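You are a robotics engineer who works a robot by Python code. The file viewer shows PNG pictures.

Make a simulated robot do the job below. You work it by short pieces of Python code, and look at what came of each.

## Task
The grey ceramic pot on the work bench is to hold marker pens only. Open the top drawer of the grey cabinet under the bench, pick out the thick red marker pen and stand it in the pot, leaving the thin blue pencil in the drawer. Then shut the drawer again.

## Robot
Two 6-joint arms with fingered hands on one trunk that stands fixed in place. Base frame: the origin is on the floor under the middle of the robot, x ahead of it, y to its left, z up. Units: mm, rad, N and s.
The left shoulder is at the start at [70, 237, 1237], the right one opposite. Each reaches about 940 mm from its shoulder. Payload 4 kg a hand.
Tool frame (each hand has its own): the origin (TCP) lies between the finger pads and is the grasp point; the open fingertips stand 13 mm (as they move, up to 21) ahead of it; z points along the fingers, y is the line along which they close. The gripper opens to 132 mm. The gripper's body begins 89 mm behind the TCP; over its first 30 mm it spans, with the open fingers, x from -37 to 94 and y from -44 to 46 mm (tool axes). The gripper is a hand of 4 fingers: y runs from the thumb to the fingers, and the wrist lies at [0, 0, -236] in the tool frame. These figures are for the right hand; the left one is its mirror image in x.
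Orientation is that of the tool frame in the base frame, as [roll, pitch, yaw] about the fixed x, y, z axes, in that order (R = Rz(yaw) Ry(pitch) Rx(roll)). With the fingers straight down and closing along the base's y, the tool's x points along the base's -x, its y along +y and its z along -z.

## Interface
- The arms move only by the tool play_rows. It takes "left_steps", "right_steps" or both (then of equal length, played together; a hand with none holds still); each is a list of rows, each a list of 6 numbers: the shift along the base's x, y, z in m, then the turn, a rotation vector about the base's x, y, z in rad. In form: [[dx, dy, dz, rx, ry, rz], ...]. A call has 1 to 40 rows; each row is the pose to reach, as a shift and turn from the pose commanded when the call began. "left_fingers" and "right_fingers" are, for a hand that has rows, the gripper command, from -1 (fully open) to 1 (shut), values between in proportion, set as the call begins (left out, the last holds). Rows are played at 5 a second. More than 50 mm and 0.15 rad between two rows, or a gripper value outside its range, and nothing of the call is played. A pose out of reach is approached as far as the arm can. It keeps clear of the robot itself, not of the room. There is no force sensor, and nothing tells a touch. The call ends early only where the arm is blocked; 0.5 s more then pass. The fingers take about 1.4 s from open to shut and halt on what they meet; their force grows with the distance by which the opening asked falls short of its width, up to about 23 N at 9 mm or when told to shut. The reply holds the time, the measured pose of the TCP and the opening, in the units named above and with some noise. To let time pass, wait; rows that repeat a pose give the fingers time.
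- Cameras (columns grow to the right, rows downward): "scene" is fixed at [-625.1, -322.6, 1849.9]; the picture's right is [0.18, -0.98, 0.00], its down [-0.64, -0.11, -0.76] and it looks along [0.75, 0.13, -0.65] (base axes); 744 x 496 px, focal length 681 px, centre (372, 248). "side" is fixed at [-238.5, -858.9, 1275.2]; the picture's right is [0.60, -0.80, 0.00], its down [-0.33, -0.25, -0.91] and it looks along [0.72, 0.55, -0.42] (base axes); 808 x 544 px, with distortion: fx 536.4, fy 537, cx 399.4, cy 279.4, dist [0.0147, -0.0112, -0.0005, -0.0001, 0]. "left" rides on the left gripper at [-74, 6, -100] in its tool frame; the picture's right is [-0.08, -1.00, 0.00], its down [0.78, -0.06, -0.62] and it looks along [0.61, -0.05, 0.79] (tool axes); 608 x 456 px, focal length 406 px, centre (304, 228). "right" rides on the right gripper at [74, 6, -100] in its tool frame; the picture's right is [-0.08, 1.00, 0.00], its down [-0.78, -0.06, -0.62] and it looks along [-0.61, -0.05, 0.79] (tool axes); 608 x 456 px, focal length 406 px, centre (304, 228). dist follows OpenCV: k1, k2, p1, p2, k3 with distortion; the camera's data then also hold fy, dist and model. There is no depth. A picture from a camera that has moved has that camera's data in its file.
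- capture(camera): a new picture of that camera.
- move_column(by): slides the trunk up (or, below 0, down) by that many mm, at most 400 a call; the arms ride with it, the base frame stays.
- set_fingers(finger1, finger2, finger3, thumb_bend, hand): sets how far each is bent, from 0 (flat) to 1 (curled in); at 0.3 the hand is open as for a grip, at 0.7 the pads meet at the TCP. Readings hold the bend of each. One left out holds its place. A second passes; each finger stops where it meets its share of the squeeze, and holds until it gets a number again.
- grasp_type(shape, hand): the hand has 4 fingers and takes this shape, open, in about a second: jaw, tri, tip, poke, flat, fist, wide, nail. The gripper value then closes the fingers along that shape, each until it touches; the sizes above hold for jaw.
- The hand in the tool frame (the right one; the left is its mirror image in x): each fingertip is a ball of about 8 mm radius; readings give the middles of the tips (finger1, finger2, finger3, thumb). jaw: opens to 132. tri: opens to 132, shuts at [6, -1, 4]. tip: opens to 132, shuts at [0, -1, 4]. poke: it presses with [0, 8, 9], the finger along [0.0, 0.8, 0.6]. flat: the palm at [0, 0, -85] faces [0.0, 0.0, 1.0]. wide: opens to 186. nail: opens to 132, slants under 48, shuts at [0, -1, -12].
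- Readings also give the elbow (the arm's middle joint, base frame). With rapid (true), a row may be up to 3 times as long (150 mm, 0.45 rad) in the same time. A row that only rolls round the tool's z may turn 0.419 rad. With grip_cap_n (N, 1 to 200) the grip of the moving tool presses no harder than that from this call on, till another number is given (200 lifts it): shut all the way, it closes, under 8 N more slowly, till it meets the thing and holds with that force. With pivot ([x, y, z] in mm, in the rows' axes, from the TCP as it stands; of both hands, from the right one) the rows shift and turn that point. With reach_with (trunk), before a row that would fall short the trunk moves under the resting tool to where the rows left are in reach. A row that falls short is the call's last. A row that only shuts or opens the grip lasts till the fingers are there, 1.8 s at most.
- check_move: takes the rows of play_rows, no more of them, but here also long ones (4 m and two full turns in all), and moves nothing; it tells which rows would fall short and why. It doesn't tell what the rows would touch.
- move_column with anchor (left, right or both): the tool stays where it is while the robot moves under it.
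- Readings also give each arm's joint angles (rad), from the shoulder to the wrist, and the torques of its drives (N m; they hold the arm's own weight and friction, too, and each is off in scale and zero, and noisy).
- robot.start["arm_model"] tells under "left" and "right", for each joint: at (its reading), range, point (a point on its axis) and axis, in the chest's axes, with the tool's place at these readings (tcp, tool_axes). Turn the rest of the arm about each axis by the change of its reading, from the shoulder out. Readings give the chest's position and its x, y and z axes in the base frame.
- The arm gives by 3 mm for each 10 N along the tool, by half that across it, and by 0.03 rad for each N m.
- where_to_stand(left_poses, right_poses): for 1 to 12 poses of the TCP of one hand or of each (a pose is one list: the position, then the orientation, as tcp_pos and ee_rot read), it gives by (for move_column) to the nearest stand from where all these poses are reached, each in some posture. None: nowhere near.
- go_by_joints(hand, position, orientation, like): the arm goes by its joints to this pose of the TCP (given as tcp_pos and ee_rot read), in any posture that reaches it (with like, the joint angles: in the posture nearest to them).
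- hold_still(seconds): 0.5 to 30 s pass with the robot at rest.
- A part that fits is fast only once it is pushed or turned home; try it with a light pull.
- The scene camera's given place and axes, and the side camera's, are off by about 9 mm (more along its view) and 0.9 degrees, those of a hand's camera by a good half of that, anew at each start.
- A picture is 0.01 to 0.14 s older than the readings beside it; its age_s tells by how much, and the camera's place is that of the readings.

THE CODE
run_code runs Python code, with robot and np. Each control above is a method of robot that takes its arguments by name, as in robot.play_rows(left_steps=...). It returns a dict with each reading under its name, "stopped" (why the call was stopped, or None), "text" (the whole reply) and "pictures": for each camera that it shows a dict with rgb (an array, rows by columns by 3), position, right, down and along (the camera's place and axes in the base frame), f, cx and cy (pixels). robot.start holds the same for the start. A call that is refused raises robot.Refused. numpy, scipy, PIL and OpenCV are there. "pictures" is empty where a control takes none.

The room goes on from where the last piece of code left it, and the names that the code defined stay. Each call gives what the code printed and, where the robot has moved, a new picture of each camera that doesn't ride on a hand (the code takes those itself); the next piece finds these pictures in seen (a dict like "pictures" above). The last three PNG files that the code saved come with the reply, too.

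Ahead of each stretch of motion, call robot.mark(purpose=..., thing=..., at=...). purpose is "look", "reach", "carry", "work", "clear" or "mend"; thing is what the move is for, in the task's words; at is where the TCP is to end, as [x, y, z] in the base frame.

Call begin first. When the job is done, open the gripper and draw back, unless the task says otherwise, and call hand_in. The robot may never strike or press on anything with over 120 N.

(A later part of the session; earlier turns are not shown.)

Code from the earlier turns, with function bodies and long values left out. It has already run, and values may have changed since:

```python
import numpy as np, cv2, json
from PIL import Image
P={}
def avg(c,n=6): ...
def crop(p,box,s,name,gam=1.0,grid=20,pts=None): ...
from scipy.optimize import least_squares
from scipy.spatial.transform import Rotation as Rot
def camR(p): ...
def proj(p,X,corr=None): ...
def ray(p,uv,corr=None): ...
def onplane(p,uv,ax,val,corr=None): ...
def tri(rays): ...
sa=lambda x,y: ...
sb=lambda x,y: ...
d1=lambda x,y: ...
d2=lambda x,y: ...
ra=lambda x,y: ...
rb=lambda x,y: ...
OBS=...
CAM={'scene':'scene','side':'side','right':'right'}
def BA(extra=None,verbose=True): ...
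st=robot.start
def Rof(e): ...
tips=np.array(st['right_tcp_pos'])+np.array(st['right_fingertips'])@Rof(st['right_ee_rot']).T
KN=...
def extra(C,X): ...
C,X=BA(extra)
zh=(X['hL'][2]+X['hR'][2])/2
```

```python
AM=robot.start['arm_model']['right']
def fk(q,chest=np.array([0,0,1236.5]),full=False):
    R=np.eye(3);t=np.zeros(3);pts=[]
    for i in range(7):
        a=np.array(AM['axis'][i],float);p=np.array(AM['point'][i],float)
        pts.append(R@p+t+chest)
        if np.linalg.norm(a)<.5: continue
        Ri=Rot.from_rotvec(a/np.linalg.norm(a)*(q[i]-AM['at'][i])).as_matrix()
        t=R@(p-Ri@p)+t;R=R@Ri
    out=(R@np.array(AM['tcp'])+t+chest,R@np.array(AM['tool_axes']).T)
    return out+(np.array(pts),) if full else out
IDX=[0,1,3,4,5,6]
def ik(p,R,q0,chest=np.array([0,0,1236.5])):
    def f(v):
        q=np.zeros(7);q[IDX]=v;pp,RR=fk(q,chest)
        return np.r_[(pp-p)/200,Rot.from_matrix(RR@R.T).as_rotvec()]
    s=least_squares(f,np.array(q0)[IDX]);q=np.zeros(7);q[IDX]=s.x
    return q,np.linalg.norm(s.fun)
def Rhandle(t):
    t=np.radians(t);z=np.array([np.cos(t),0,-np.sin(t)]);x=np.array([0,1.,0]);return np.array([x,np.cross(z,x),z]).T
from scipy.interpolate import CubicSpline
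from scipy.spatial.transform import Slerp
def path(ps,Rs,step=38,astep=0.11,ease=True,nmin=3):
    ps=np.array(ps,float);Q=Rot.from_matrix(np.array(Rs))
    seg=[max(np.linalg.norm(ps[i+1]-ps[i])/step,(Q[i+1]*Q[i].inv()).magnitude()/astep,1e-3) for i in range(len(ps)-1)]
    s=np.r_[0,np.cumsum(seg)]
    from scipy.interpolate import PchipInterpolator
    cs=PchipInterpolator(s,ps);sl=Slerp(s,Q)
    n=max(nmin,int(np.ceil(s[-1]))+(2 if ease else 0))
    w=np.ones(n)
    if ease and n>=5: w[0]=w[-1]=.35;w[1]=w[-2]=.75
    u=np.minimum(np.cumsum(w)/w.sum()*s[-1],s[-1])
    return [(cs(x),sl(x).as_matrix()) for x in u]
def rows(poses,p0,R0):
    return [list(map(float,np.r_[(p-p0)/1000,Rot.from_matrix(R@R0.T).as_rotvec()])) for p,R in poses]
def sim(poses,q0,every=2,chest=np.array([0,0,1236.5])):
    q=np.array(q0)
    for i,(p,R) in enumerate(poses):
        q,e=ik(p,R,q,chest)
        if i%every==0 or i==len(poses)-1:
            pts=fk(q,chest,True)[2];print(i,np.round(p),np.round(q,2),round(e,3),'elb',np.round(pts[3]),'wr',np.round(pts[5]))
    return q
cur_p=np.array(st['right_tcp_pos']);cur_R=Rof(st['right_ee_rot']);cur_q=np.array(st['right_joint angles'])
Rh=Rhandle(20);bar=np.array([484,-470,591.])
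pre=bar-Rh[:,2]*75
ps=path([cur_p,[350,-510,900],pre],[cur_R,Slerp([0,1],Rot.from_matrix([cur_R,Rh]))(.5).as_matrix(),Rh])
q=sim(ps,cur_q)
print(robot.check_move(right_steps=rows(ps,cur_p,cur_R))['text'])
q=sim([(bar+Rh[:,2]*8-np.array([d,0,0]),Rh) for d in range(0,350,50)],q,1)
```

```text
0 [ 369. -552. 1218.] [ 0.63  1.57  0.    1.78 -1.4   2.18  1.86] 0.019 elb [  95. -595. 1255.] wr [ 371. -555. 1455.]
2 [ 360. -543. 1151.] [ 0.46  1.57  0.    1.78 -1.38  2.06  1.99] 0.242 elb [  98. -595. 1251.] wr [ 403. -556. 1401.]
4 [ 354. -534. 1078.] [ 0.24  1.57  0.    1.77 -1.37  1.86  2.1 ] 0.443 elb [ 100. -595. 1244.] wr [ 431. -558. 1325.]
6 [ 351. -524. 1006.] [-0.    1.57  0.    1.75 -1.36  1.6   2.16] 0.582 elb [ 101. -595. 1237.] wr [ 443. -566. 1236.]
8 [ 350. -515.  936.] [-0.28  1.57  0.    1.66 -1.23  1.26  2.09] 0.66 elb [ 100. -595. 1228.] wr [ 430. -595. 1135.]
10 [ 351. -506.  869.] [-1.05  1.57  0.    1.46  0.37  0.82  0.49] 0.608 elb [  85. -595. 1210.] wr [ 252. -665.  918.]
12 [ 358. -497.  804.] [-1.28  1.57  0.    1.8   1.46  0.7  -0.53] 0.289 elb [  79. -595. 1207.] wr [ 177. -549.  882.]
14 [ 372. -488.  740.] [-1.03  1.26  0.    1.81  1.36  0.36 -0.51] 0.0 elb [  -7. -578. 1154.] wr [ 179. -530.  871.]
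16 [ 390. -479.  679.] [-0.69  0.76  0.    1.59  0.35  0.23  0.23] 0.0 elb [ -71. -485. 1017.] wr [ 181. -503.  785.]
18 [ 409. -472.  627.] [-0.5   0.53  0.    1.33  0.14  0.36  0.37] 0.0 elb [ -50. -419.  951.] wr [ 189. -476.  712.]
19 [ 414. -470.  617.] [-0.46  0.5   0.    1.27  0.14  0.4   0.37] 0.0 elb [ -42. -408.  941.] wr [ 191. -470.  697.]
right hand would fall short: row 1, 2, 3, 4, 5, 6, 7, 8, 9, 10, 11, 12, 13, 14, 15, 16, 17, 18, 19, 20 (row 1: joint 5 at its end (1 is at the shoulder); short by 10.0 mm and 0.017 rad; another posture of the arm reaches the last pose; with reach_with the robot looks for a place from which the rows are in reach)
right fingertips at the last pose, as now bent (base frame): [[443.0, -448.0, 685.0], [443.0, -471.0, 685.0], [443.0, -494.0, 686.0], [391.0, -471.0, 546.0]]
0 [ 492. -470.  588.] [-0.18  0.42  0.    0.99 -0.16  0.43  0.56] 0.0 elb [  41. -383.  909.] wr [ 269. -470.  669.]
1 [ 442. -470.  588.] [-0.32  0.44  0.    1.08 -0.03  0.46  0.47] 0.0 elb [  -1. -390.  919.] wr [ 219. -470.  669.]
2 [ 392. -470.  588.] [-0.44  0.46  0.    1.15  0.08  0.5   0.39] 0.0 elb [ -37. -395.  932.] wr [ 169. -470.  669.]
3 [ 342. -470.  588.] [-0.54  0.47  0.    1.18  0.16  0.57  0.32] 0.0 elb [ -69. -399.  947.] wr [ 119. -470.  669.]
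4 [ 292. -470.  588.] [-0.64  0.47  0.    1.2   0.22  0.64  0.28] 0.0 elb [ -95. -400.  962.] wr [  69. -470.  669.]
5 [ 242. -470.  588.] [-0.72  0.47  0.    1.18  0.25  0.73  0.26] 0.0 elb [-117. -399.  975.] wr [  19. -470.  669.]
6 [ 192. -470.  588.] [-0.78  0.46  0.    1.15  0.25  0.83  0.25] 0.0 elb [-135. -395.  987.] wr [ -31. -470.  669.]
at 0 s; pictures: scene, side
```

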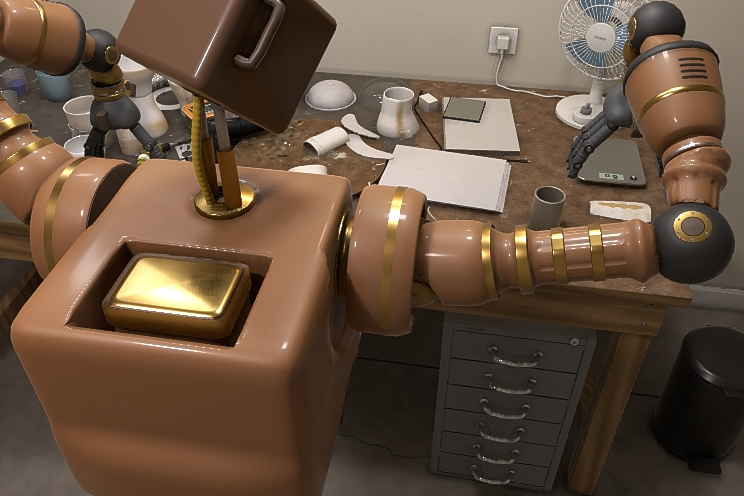

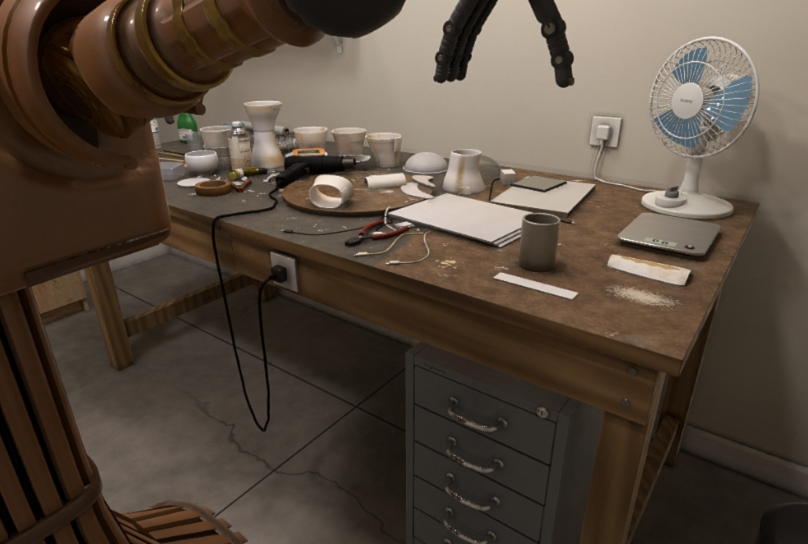

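```python
q_pre,e=ik(pre,Rh,[-0.46,0.5,0,1.27,0.14,0.4,0.37])
HB=np.array([[x,y,z] for x in(-40,40) for y in(-85,82) for z in (-20,13)]+[[94,y,z] for y in(-30,40) for z in(-90,-130)])
def showq(qs,every=1):
    for i,q in enumerate(qs):
        if i%every and i!=len(qs)-1: continue
        p,R,pts=fk(q,full=True);H=p+HB@R.T
        print(i,np.round(q,2),np.round(p),'z',np.round(R[:,2],2),'xmax',round(H[:,0].max()),'zmin',round(H[:,2].min()),'elb',np.round(pts[3]))
qs=[cur_q+(q_pre-cur_q)*s for s in np.linspace(0,1,16)]
showq(qs)
```

```text
0 [ 0.46  1.8   0.    1.76 -1.26  1.98  1.77] [ 371. -554. 1232.] z [ 0.  0. -1.] xmax 411 zmin 1219 elb [  62. -586. 1323.]
1 [ 0.4   1.71  0.    1.73 -1.16  1.87  1.67] [ 403. -523. 1194.] z [ 0.03  0.2  -0.98] xmax 454 zmin 1162 elb [  79. -592. 1296.]
2 [ 0.34  1.63  0.    1.69 -1.07  1.77  1.58] [ 429. -491. 1162.] z [ 0.05  0.39 -0.92] xmax 489 zmin 1112 elb [  93. -595. 1266.]
3 [ 0.28  1.54  0.    1.66 -0.98  1.66  1.49] [ 453. -460. 1135.] z [ 0.08  0.57 -0.82] xmax 518 zmin 1070 elb [ 103. -595. 1234.]
4 [ 0.21  1.45  0.    1.63 -0.89  1.56  1.39] [ 474. -434. 1112.] z [ 0.12  0.72 -0.68] xmax 543 zmin 1035 elb [ 109. -593. 1202.]
5 [ 0.15  1.37  0.    1.6  -0.79  1.45  1.3 ] [ 494. -414. 1092.] z [ 0.18  0.83 -0.53] xmax 566 zmin 1006 elb [ 112. -588. 1169.]
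6 [ 0.09  1.28  0.    1.56 -0.7   1.35  1.21] [ 513. -401. 1072.] z [ 0.26  0.89 -0.36] xmax 586 zmin 981 elb [ 110. -580. 1137.]
7 [ 0.03  1.19  0.    1.53 -0.61  1.24  1.12] [ 530. -396. 1050.] z [ 0.36  0.91 -0.21] xmax 604 zmin 956 elb [ 105. -570. 1105.]
8 [-0.03  1.11  0.    1.5  -0.51  1.14  1.02] [ 546. -399. 1022.] z [ 0.47  0.88 -0.07] xmax 617 zmin 928 elb [  96. -557. 1075.]
9 [-0.09  1.02  0.    1.47 -0.42  1.03  0.93] [ 556. -409.  987.] z [0.6  0.8  0.03] xmax 624 zmin 893 elb [  84. -542. 1047.]
10 [-0.15  0.93  0.    1.43 -0.33  0.93  0.84] [ 561. -423.  944.] z [0.72 0.69 0.08] xmax 622 zmin 848 elb [  68. -524. 1021.]
11 [-0.22  0.85  0.    1.4  -0.23  0.82  0.74] [ 557. -440.  890.] z [0.83 0.55 0.09] xmax 607 zmin 796 elb [  50. -505.  998.]
12 [-0.28  0.76  0.    1.37 -0.14  0.71  0.65] [ 541. -456.  829.] z [0.92 0.4  0.04] xmax 578 zmin 737 elb [  29. -483.  978.]
13 [-0.34  0.67  0.    1.34 -0.05  0.61  0.56] [ 513. -469.  761.] z [ 0.97  0.25 -0.05] xmax 538 zmin 671 elb [   6. -460.  962.]
14 [-0.4   0.58  0.    1.31  0.04  0.5   0.46] [ 471. -474.  689.] z [ 0.98  0.11 -0.19] xmax 503 zmin 601 elb [ -18. -435.  949.]
15 [-0.46  0.5   0.    1.27  0.14  0.4   0.37] [ 414. -470.  617.] z [ 0.94  0.   -0.34] xmax 454 zmin 532 elb [ -42. -408.  941.]
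at 0 s; pictures: none, as the robot has not moved
```

```python
from scipy.special import comb
def bez(ctrl,s):
    n=len(ctrl)-1
    B=np.array([comb(n,i)*s**i*(1-s)**(n-i) for i in range(n+1)]).T
    return B@np.array(ctrl)
def clear_bench(H,m=35):
    # signed violation of the bench block x>487-m, z<862+m2
    return np.maximum(0,np.minimum(H[:,0]-(487-m),(862+60)-H[:,2]))*(H[:,2]>690)
def optpath(qa,qb,pen,nc=3,N=24,wj=1.0,wp=1/150.,wr=1.0):
    qa=np.array(qa);qb=np.array(qb)
    c0=np.array([qa+(qb-qa)*(i+1)/(nc+1) for i in range(nc)])[:,IDX]
    s=np.linspace(0,1,N)
    def mk(v):
        c=np.zeros((nc,7));c[:,IDX]=v.reshape(nc,6);return np.vstack([qa,c,qb])
    def f(v):
        qs=bez(mk(v),s);F=[fk(q,full=True) for q in qs]
        r=list(np.diff(qs,axis=0).ravel()*wj)+list(np.diff([x[0] for x in F],axis=0).ravel()*wp)
        for a,b in zip(F[:-1],F[1:]): r+=list(Rot.from_matrix(b[1]@a[1].T).as_rotvec()*wr)
        for q,x in zip(qs,F):
            r+=list(pen(q,*x))
            lo=np.array(AM['range'])[IDX,0]+.02;hi=np.array(AM['range'])[IDX,1]-.02
            r+=list(10*np.maximum(0,q[IDX]-hi))+list(10*np.maximum(0,lo-q[IDX]))
        return np.array(r)
    o=least_squares(f,c0.ravel(),max_nfev=40);return mk(o.x)
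def resample(ctrl,step=40,astep=0.115,jstep=0.14):
    s=np.linspace(0,1,200);qs=bez(ctrl,s);F=[fk(q) for q in qs]
    d=[max(np.linalg.norm(b[0]-a[0])/step,Rot.from_matrix(b[1]@a[1].T).magnitude()/astep,np.abs(qb-qa).max()/jstep) for a,b,qa,qb in zip(F[:-1],F[1:],qs[:-1],qs[1:])]
    L=np.r_[0,np.cumsum(d)];n=int(np.ceil(L[-1]))+2
    w=np.ones(n);w[0]=w[-1]=.35;w[1]=w[-2]=.75
    return bez(ctrl,np.interp(np.cumsum(w)/w.sum()*L[-1],L,s))
def pen1(q,p,R,pts):
    H=p+HB@R.T
    return clear_bench(H,45)*0.05
ctrl=optpath(cur_q,q_pre,pen1)
qs=resample(ctrl);showq(qs)
ps=[fk(q) for q in qs]
p0,R0=fk(cur_q)
print(robot.check_move(right_steps=rows(ps,p0,R0))['text'])
```

```text
0 [ 0.44  1.79  0.    1.73 -1.24  1.97  1.75] [ 376. -553. 1225.] z [-0.    0.04 -1.  ] xmax 417 zmin 1209 elb [  65. -587. 1320.]
1 [ 0.4   1.77  0.    1.69 -1.2   1.95  1.71] [ 383. -552. 1213.] z [-0.02  0.12 -0.99] xmax 426 zmin 1190 elb [  71. -588. 1314.]
2 [ 0.36  1.75  0.    1.62 -1.13  1.93  1.64] [ 389. -549. 1200.] z [-0.03  0.22 -0.97] xmax 435 zmin 1167 elb [  77. -589. 1308.]
3 [ 0.31  1.73  0.    1.57 -1.06  1.92  1.58] [ 393. -546. 1189.] z [-0.05  0.32 -0.94] xmax 442 zmin 1148 elb [  82. -590. 1302.]
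4 [ 0.27  1.72  0.    1.51 -0.98  1.91  1.51] [ 394. -541. 1180.] z [-0.07  0.42 -0.9 ] xmax 446 zmin 1132 elb [  86. -591. 1297.]
5 [ 0.22  1.71  0.    1.47 -0.9   1.91  1.45] [ 395. -537. 1174.] z [-0.09  0.51 -0.85] xmax 449 zmin 1118 elb [  89. -592. 1292.]
6 [ 0.18  1.7   0.    1.42 -0.82  1.92  1.38] [ 394. -532. 1168.] z [-0.1  0.6 -0.8] xmax 452 zmin 1105 elb [  93. -592. 1286.]
7 [ 0.13  1.68  0.    1.38 -0.73  1.92  1.31] [ 393. -527. 1162.] z [-0.12  0.68 -0.73] xmax 453 zmin 1092 elb [  96. -593. 1280.]
8 [ 0.08  1.67  0.    1.35 -0.65  1.93  1.25] [ 392. -522. 1156.] z [-0.13  0.75 -0.65] xmax 454 zmin 1079 elb [  98. -593. 1273.]
9 [ 0.03  1.65  0.    1.32 -0.57  1.94  1.18] [ 391. -517. 1149.] z [-0.14  0.81 -0.57] xmax 455 zmin 1067 elb [ 100. -594. 1265.]
10 [-0.02  1.62  0.    1.29 -0.49  1.94  1.12] [ 389. -513. 1140.] z [-0.14  0.87 -0.48] xmax 455 zmin 1054 elb [ 101. -595. 1255.]
11 [-0.08  1.6   0.    1.27 -0.41  1.94  1.06] [ 388. -509. 1130.] z [-0.13  0.91 -0.38] xmax 455 zmin 1039 elb [ 102. -595. 1243.]
12 [-0.14  1.56  0.    1.26 -0.33  1.94  0.99] [ 386. -506. 1117.] z [-0.11  0.95 -0.28] xmax 454 zmin 1024 elb [ 100. -595. 1229.]
13 [-0.2   1.52  0.    1.24 -0.26  1.93  0.94] [ 384. -503. 1101.] z [-0.08  0.98 -0.18] xmax 452 zmin 1007 elb [  97. -595. 1213.]
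14 [-0.26  1.47  0.    1.23 -0.2   1.91  0.88] [ 382. -500. 1082.] z [-0.03  1.   -0.08] xmax 450 zmin 988 elb [  91. -593. 1196.]
15 [-0.32  1.42  0.    1.23 -0.14  1.88  0.83] [ 379. -497. 1061.] z [0.03 1.   0.01] xmax 448 zmin 967 elb [  83. -591. 1177.]
16 [-0.38  1.37  0.    1.23 -0.08  1.84  0.78] [ 377. -495. 1037.] z [0.11 0.99 0.09] xmax 447 zmin 942 elb [  72. -588. 1158.]
17 [-0.43  1.31  0.    1.23 -0.04  1.79  0.74] [ 375. -493. 1012.] z [0.2  0.97 0.15] xmax 446 zmin 916 elb [  60. -583. 1139.]
18 [-0.47  1.25  0.    1.23 -0.    1.73  0.7 ] [ 374. -491.  986.] z [0.3  0.93 0.2 ] xmax 445 zmin 891 elb [  46. -576. 1121.]
19 [-0.51  1.18  0.    1.24  0.03  1.66  0.66] [ 373. -490.  960.] z [0.4  0.89 0.23] xmax 444 zmin 865 elb [  32. -569. 1104.]
20 [-0.53  1.12  0.    1.24  0.05  1.59  0.63] [ 374. -488.  933.] z [0.49 0.83 0.24] xmax 442 zmin 838 elb [  18. -560. 1087.]
21 [-0.56  1.06  0.    1.25  0.07  1.51  0.6 ] [ 375. -488.  906.] z [0.59 0.77 0.24] xmax 440 zmin 812 elb [   4. -550. 1072.]
22 [-0.57  1.    0.    1.25  0.09  1.42  0.57] [ 376. -488.  879.] z [0.67 0.7  0.22] xmax 437 zmin 785 elb [  -8. -539. 1058.]
23 [-0.58  0.94  0.    1.26  0.1   1.33  0.55] [ 378. -488.  851.] z [0.75 0.63 0.2 ] xmax 434 zmin 758 elb [ -20. -527. 1044.]
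24 [-0.59  0.89  0.    1.26  0.11  1.24  0.52] [ 381. -488.  823.] z [0.82 0.55 0.16] xmax 430 zmin 731 elb [ -30. -515. 1031.]
25 [-0.59  0.83  0.    1.27  0.12  1.13  0.5 ] [ 384. -488.  794.] z [0.88 0.47 0.11] xmax 426 zmin 704 elb [ -38. -501. 1018.]
26 [-0.58  0.77  0.    1.27  0.13  1.03  0.48] [ 388. -488.  765.] z [0.92 0.38 0.05] xmax 422 zmin 676 elb [ -44. -487. 1005.]
27 [-0.57  0.72  0.    1.27  0.13  0.91  0.46] [ 392. -488.  736.] z [ 0.95  0.3  -0.02] xmax 417 zmin 648 elb [ -49. -473.  992.]
28 [-0.55  0.66  0.    1.27  0.13  0.8   0.44] [ 397. -486.  706.] z [ 0.97  0.22 -0.09] xmax 424 zmin 619 elb [ -51. -457.  980.]
29 [-0.53  0.61  0.    1.28  0.14  0.67  0.41] [ 401. -483.  677.] z [ 0.98  0.14 -0.17] xmax 433 zmin 590 elb [ -51. -442.  967.]
30 [-0.5   0.56  0.    1.27  0.14  0.55  0.39] [ 407. -478.  648.] z [ 0.97  0.07 -0.25] xmax 442 zmin 562 elb [ -48. -426.  954.]
31 [-0.47  0.52  0.    1.27  0.14  0.45  0.38] [ 411. -473.  626.] z [ 0.95  0.02 -0.31] xmax 450 zmin 541 elb [ -44. -414.  945.]
32 [-0.46  0.5   0.    1.27  0.14  0.4   0.37] [ 414. -470.  617.] z [ 0.94  0.   -0.34] xmax 454 zmin 532 elb [ -42. -408.  941.]
every row is in reach
right fingertips at the last pose, as now bent (base frame): [[444.0, -448.0, 685.0], [444.0, -471.0, 685.0], [444.0, -494.0, 685.0], [392.0, -470.0, 545.0]]
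at 0 s; pictures: scene, side
```

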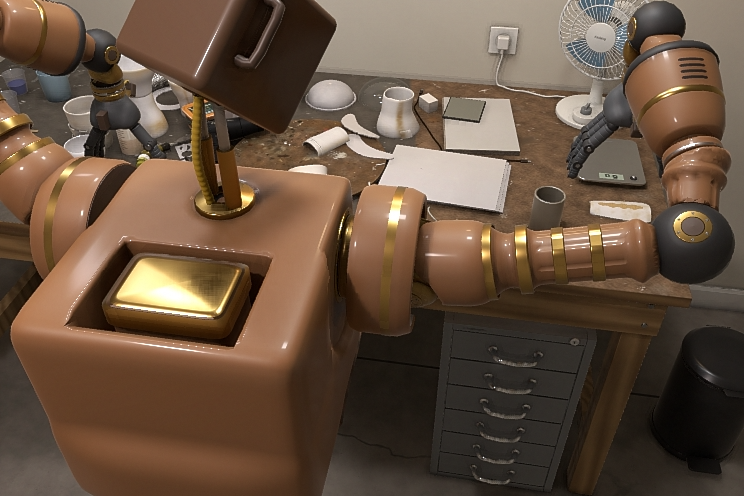

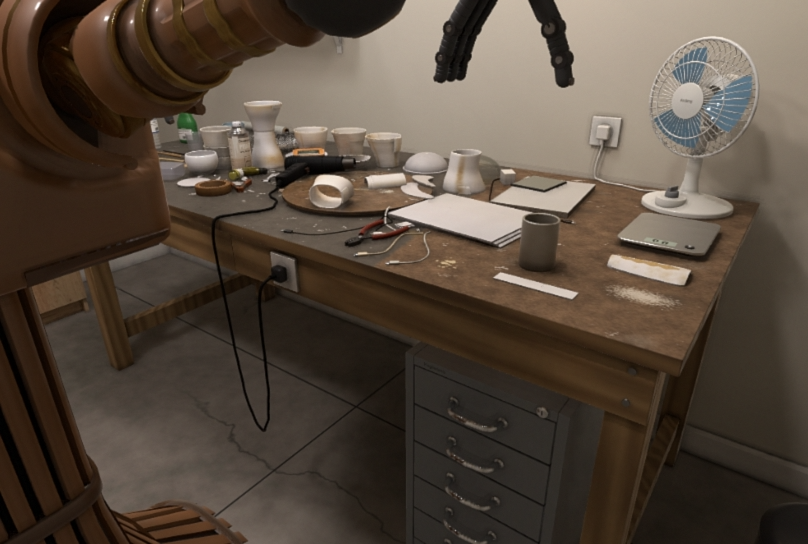

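```python
cmd_p,cmd_R=p0.copy(),R0.copy()
LOG=[]
def show(r):
    print('t',r['time'],'stopped',r['stopped'])
    for k in ['right_tcp_pos','right_ee_rot','right_finger_gap','right_bend','right_fingertips','right_joint angles','right_joint torques','chest position']: print(k,r[k])
def play(poses,**kw):
    global cmd_p,cmd_R,last
    r=robot.play_rows(right_steps=rows(poses,cmd_p,cmd_R),**kw)
    last=r;LOG.append(r)
    if r['stopped'] is None: cmd_p,cmd_R=np.array(poses[-1][0],float),poses[-1][1]
    else:
        print(r['text']);cmd_p,cmd_R=np.array(r['right_tcp_pos']),Rof(r['right_ee_rot'])
    show(r)
    print('err',np.round(np.array(r['right_tcp_pos'])-poses[-1][0],1),np.round(Rot.from_matrix(Rof(r['right_ee_rot'])@poses[-1][1].T).as_rotvec(),3))
    return r
g=lambda gap:1-2*gap/132
robot.mark(purpose='reach',thing='top drawer handle',at=[float(v) for v in pre])
r=play(ps,right_fingers=g(44))
P['r1']=avg('right');P['side1']=avg('side');P['scene1']=avg('scene')
pts=np.array([X[k] for k in ['hL','hR','dTL','dTR','dBL','dBR','lock']]+[bar])
crop(P['r1'],(0,0,608,456),2,'a.png',0.6,grid=50,pts=proj(P['r1'],pts,C['right']))
```

```text
t 7.1 stopped None
right_tcp_pos [414.6, -469.3, 616.1]
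right_ee_rot [1.922, -0.005, 1.572]
right_finger_gap 43.6
right_bend [0.57, 0.57, 0.57, 0.57]
right_fingertips [[23.1, 28.8, 5.2], [0.2, 28.6, 4.7], [-22.9, 29.0, 4.8], [-0.4, -32.5, 4.0]]
right_joint angles [-0.461, 0.497, 0.0, 1.276, 0.129, 0.393, 0.379]
right_joint torques [-0.91, 7.57, -1.1, 3.72, 0.33, 0.99, 0.08]
chest position [-0.1, -0.5, 1236.6]
err [ 1.1  0.7 -0.6] [0.005 0.002 0.001]
at 7 s; pictures: scene, side, a.png
```

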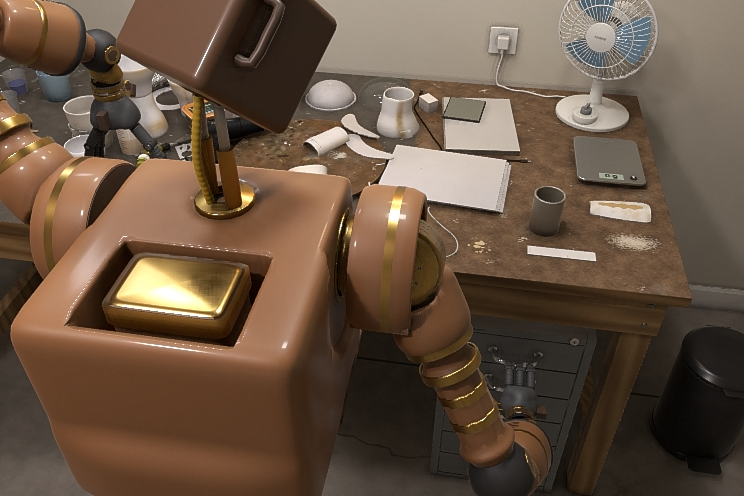

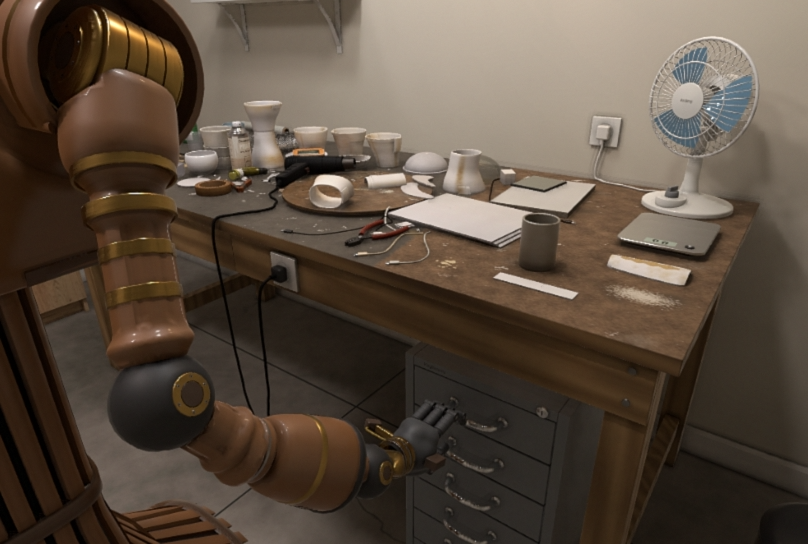

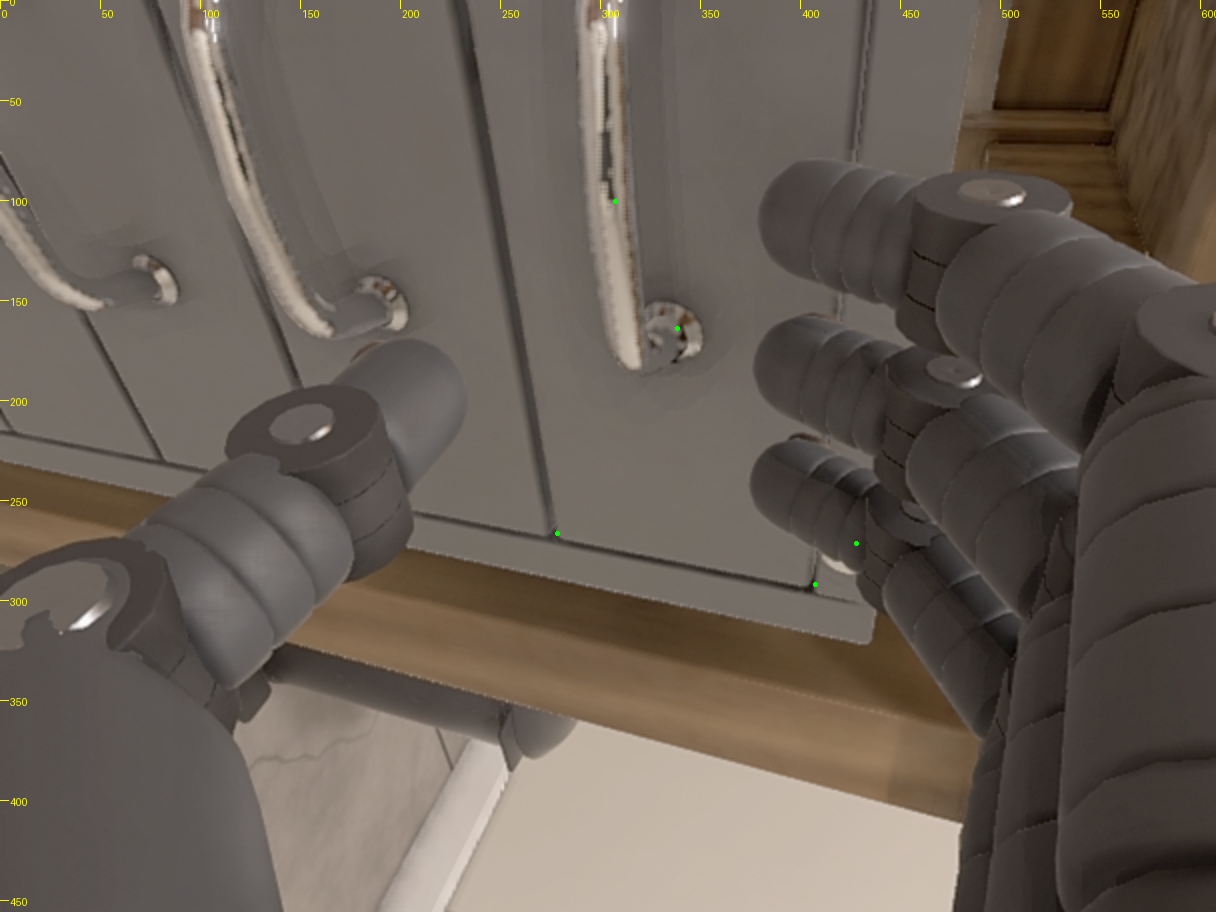

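```python
CAM['r1']='right'
OBS['hR'].append(('r1',(336.5,166.5)));OBS['dBR'].append(('r1',(277,269)));OBS['dTR'].append(('r1',(406,295)));OBS['cTR'].append(('r1',(435,321.5)))
tips1=np.array(last['right_tcp_pos'])+np.array(last['right_fingertips'])@Rof(last['right_ee_rot']).T
print(proj(P['r1'],tips1),proj(P['r1'],tips1,C['right']))
C,X=BA(extra)
print(proj(P['r1'],tips1,C['right']))
zh=(X['hL'][2]+X['hR'][2])/2
for o in [ra(640,205),sb(590,450),('r1',(303,100)),('r1',(301,50))]:
    print(o[0],np.round(onplane(P[o[0]],o[1],2,zh,C[CAM[o[0]]]),1))
print(tri([ray(P['right'],ra(640,205)[1],C['right']),ray(P['r1'],(303,100),C['right'])]))
crop(P['r1'],(150,50,470,290),4,'a.png',0.6,grid=20,pts=proj(P['r1'],tips1,C['right']))
crop(P['side1'],(400,370,520,480),8,'b.png',0.6,pts=proj(P['side'],tips1,C['side']))
crop(P['scene1'],(470,330,570,420),8,'c.png',0.6,pts=proj(P['scene'],tips1,C['scene']))
```

```text
[[403.22495539 133.41364764]
 [397.54649618 201.64536539]
 [394.36574521 255.84911544]
 [206.41780314 216.37804161]] [[408.3507885   99.81074244]
 [401.88769928 173.80198535]
 [398.12763112 232.32735035]
 [204.94311758 189.63874288]]
scene [ -3.4932  -1.108  -10.9033   0.0088  -0.0007   0.0015]
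side [  2.5069  -1.5169 -15.6615  -0.0091  -0.0051   0.0081]
right [-0.5801  7.5103  3.1886  0.0006  0.0014  0.0003]
tcorner [ 488.1 -797.7  861.8] [ 473. -792.  872.] [[0.4, -0.2], [-0.3, -0.3], [-0.1, -0.0]]
pot [ 678.4 -495.6  954.8] [ 656. -498.  964.] [[-0.1, 0.4], [-0.3, -0.0], [-0.2, 0.3]]
button [ 901.9 -721.4  879.1] [ 864. -716.  896.] [[0.4, 0.1], [-0.0, 0.0], [0.2, 0.0]]
disp [ 903.2 -666.8  877.2] [ 864. -663.  895.] [[0.0, -0.2], [0.1, -0.0], [0.1, -0.2]]
cable [ 966.6 -464.3  859.4] [ 926. -469.  877.] [[-0.2, -0.3], [-0.1, -0.0], [-0.3, -0.2]]
book [ 990.1 -435.8  873.2] [ 949. -441.  890.] [[0.1, 0.2], [0.3, -0.1], [0.3, -0.0]]
book2 [1284.  -401.7  873.1] [1219. -410.  894.] [[0.0, -0.1], [-0.0, 0.0]]
lock [ 524.3 -599.   650.6] [ 509. -599.  666.] [[-0.0, -0.1], [0.3, -0.0], [0.2, -0.2]]
hL [ 524.3 -414.5  590.4] [ 510. -419.  606.] [[0.1, -0.3], [0.4, 0.4], [0.5, -0.1]]
hR [ 524.9 -524.9  590.4] [ 520. -523.  593.] [[0.1, 0.1], [0.1, -0.2], [0.2, 0.0], [-0.0, 0.1]]
dTL [ 524.8 -314.3  638.6] [ 512. -320.  651.] [[0.1, -0.1], [0.0, -0.2], [-0.7, -0.1]]
dTR [ 527.1 -625.6  638.6] [ 523. -623.  641.] [[-0.4, 0.2], [-0.2, 0.1], [-0.6, 0.3], [0.1, -0.1]]
dBL [ 524.8 -314.5  536.8] [ 512. -322.  552.] [[-0.1, 0.0], [0.0, -0.2], [0.6, -0.1]]
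dBR [ 527.2 -625.6  536.9] [ 524. -623.  540.] [[0.1, 0.1], [-0.4, 0.2], [-0.3, 0.1], [0.0, -0.0]]
cTL [ 526.4 -289.3  658.3] [ 513. -296.  670.] [[0.0, 0.4], [-0.0, -0.2], [-0.0, 0.1]]
cTR [ 527.9 -648.4  661.2] [ 524. -646.  663.] [[0.1, -0.2], [0.5, 0.0], [0.3, -0.4], [-0.0, -0.0]]
s1 [ 572.4 -458.2  862. ] [ 555. -464.  880.] [[-0.3, 0.3], [-0.1, 0.2]]
s2 [ 602.8 -457.6  862. ] [ 584. -463.  880.] [[-0.4, 0.2], [-0.2, 0.2]]
s3 [ 603.6 -608.4  861.8] [ 586. -608.  879.] [[0.2, -0.0], [0.1, -0.1]]
s4 [ 573.7 -608.7  862. ] [ 557. -608.  879.] [[-0.1, 0.3], [-0.0, 0.1]]
cBR [ 527.5 -649.5    0.3] [ 522. -655.  -18.] [[-0.4, -0.0], [-0.1, 0.1]]
[[407.54508789 103.51438385]
 [401.21617002 176.76491957]
 [397.55342996 234.77153872]
 [205.22476487 192.44595145]]
right [ 483.9 -470.   590.4]
scene [ 483.5 -467.   590.4]
r1 [ 480.1 -467.1  590.4]
r1 [ 482.4 -447.1  590.4]
[ 484.63125024 -469.38226898  588.3685635 ]
at 7 s; pictures: a.png, b.png, c.png
```

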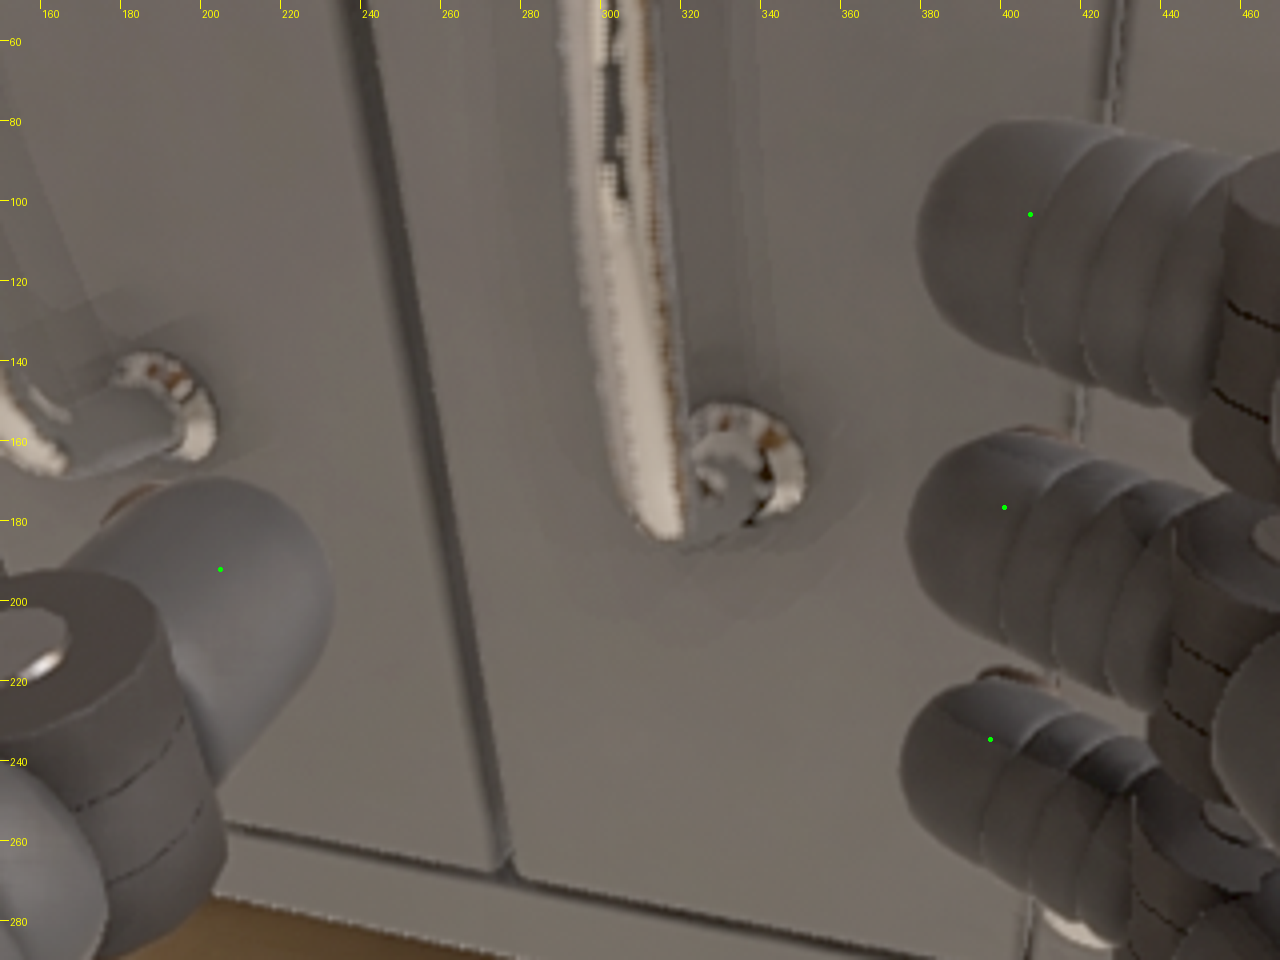

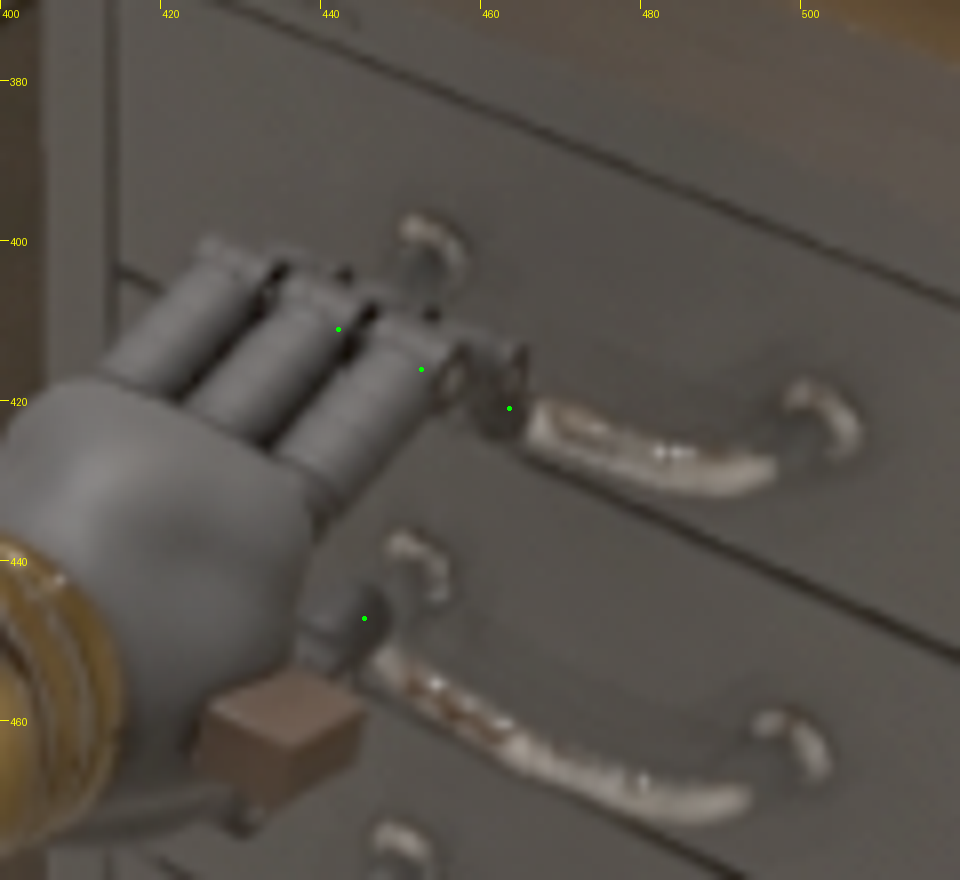

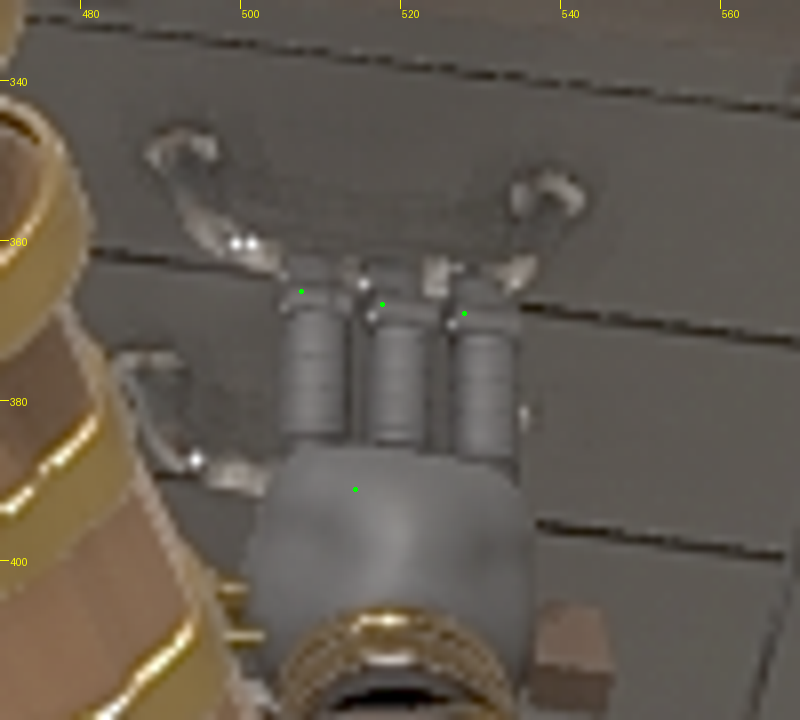

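```python
bar=np.array([483.5,-469.5,589.5])
gp=bar+Rh[:,2]*10
def line(pa,pb,n,Ra,Rb=None):
    Rb=Ra if Rb is None else Rb
    sl=Slerp([0,1],Rot.from_matrix([Ra,Rb]))
    s=np.arange(1,n+1)/n;s=0.5*(0.5-0.5*np.cos(np.pi*s))+0.5*s if n<4 else 0.75*(0.5-0.5*np.cos(np.pi*s))+0.25*s
    return [(pa+(pb-pa)*x,sl(min(x,1)).as_matrix()) for x in s]
robot.mark(purpose='reach',thing='top drawer handle',at=[float(v) for v in gp])
r=play(line(cmd_p,gp,6,Rh))
r=play([(gp,Rh)],right_fingers=1)
P['r2']=avg('right',3)
crop(P['r2'],(0,0,608,456),2,'a.png',0.6,grid=50)
```

```text
t 8.9 stopped None
right_tcp_pos [493.8, -471.7, 585.9]
right_ee_rot [1.922, -0.007, 1.573]
right_finger_gap 43.6
right_bend [0.57, 0.57, 0.57, 0.57]
right_fingertips [[23.1, 28.8, 5.2], [0.2, 28.6, 4.7], [-22.9, 29.0, 4.8], [-0.4, -32.5, 4.0]]
right_joint angles [-0.175, 0.419, 0.0, 0.977, -0.176, 0.438, 0.578]
right_joint torques [3.77, 7.81, -1.09, 3.87, 0.39, 0.9, 0.08]
chest position [-0.2, -0.5, 1236.6]
err [ 0.9 -2.2 -0.2] [0.007 0.002 0.002]
t 11.1 stopped None
right_tcp_pos [493.7, -470.9, 585.8]
right_ee_rot [1.924, -0.005, 1.573]
right_finger_gap 1.8
right_bend [0.69, 0.7, 0.68, 0.7]
right_fingertips [[23.1, 8.7, 4.9], [-0.1, 6.7, 5.5], [-23.3, 10.9, 4.6], [-0.2, -9.7, 2.7]]
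right_joint angles [-0.173, 0.419, 0.0, 0.976, -0.18, 0.438, 0.578]
right_joint torques [2.62, 7.11, -0.7, 2.66, 0.34, 1.03, 0.07]
chest position [0.2, -0.5, 1236.6]
err [ 0.8 -1.4 -0.3] [0.005 0.004 0.002]
at 11 s; pictures: scene, side, a.png
```

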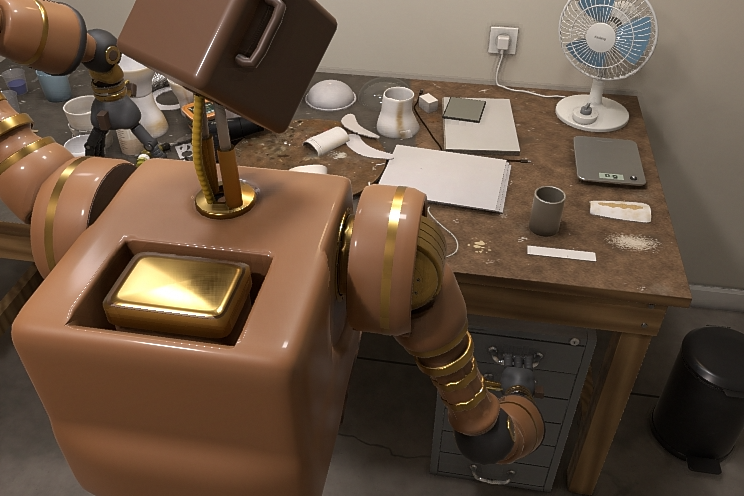

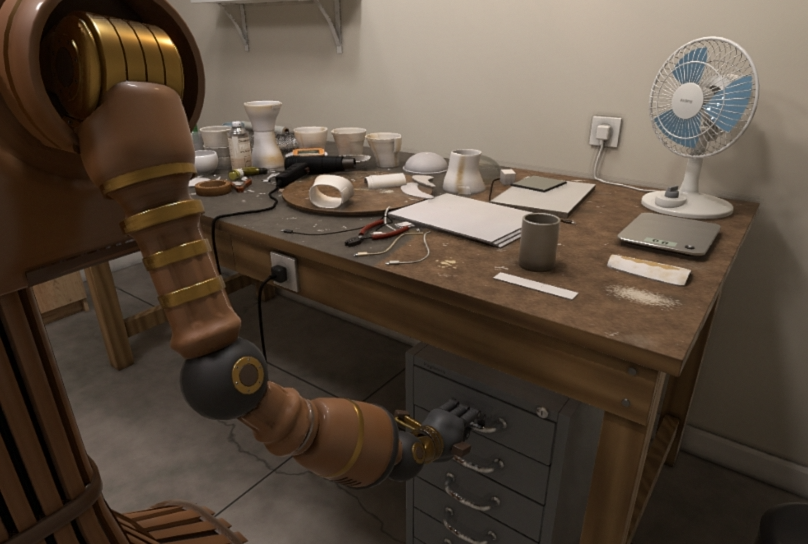

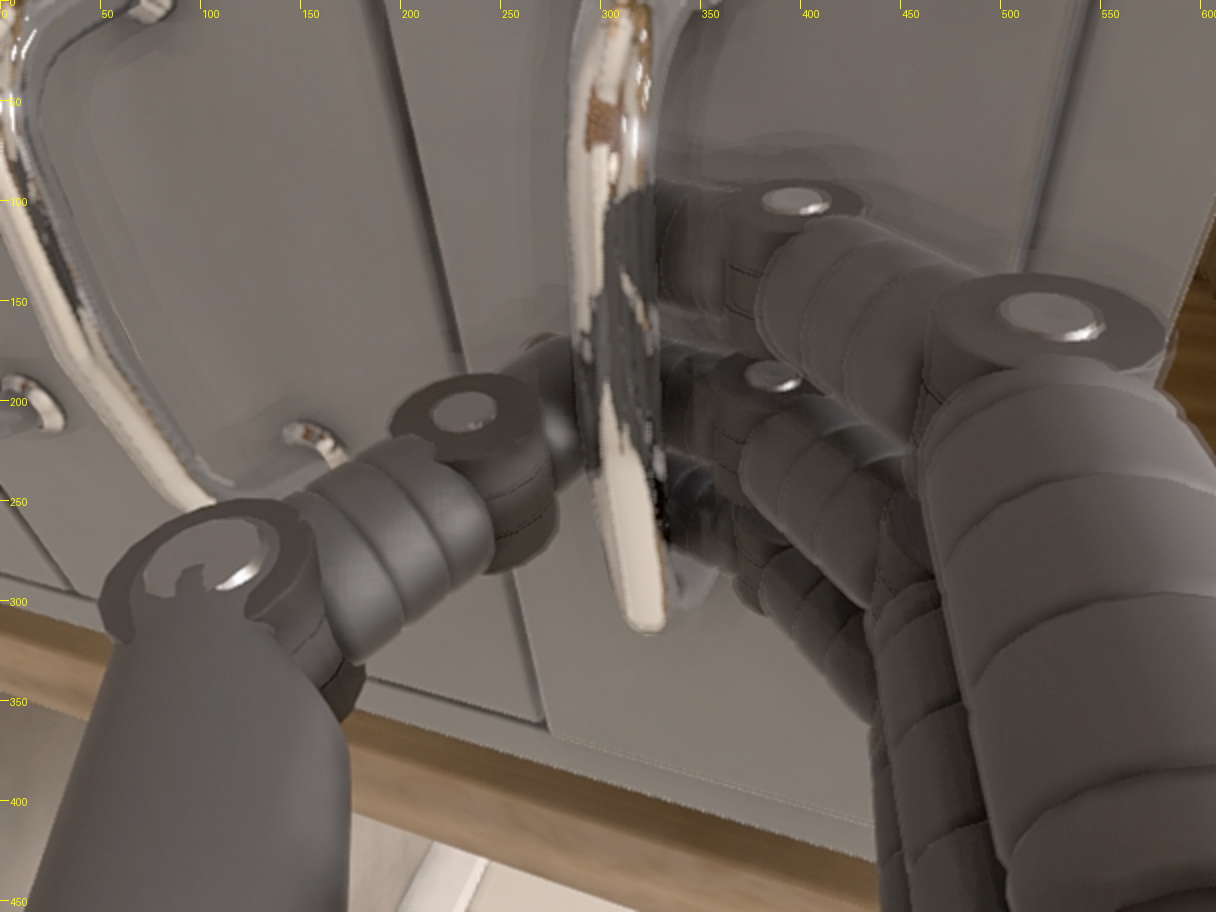

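```python
op=gp-np.array([240,0,0])
robot.mark(purpose='work',thing='top drawer',at=[float(v) for v in op])
r=play(line(cmd_p,op,18,Rh))
P['side3']=avg('side');P['scene3']=avg('scene');P['r3']=avg('right',3)
crop(P['side3'],(240,330,580,544),4,'a.png',0.6)
crop(P['scene3'],(400,300,640,496),5,'b.png',0.6)
crop(P['r3'],(0,0,608,456),2,'c.png',0.6,grid=50)
```

```text
t 15.3 stopped None
right_tcp_pos [253.7, -471.0, 582.9]
right_ee_rot [1.924, -0.005, 1.573]
right_finger_gap 0.0
right_bend [0.74, 0.71, 0.73, 0.73]
right_fingertips [[22.6, -1.0, 2.7], [0.0, 4.9, 4.7], [-22.9, 2.3, 3.2], [0.6, -4.0, 0.3]]
right_joint angles [-0.686, 0.466, 0.0, 1.168, 0.222, 0.716, 0.276]
right_joint torques [-7.54, 7.13, -0.94, 2.56, 0.89, 2.67, 0.0]
chest position [1.6, -0.9, 1237.4]
err [ 0.8 -1.5 -3.2] [0.005 0.004 0.002]
at 15 s; pictures: scene, side, a.png, b.png, c.png
```

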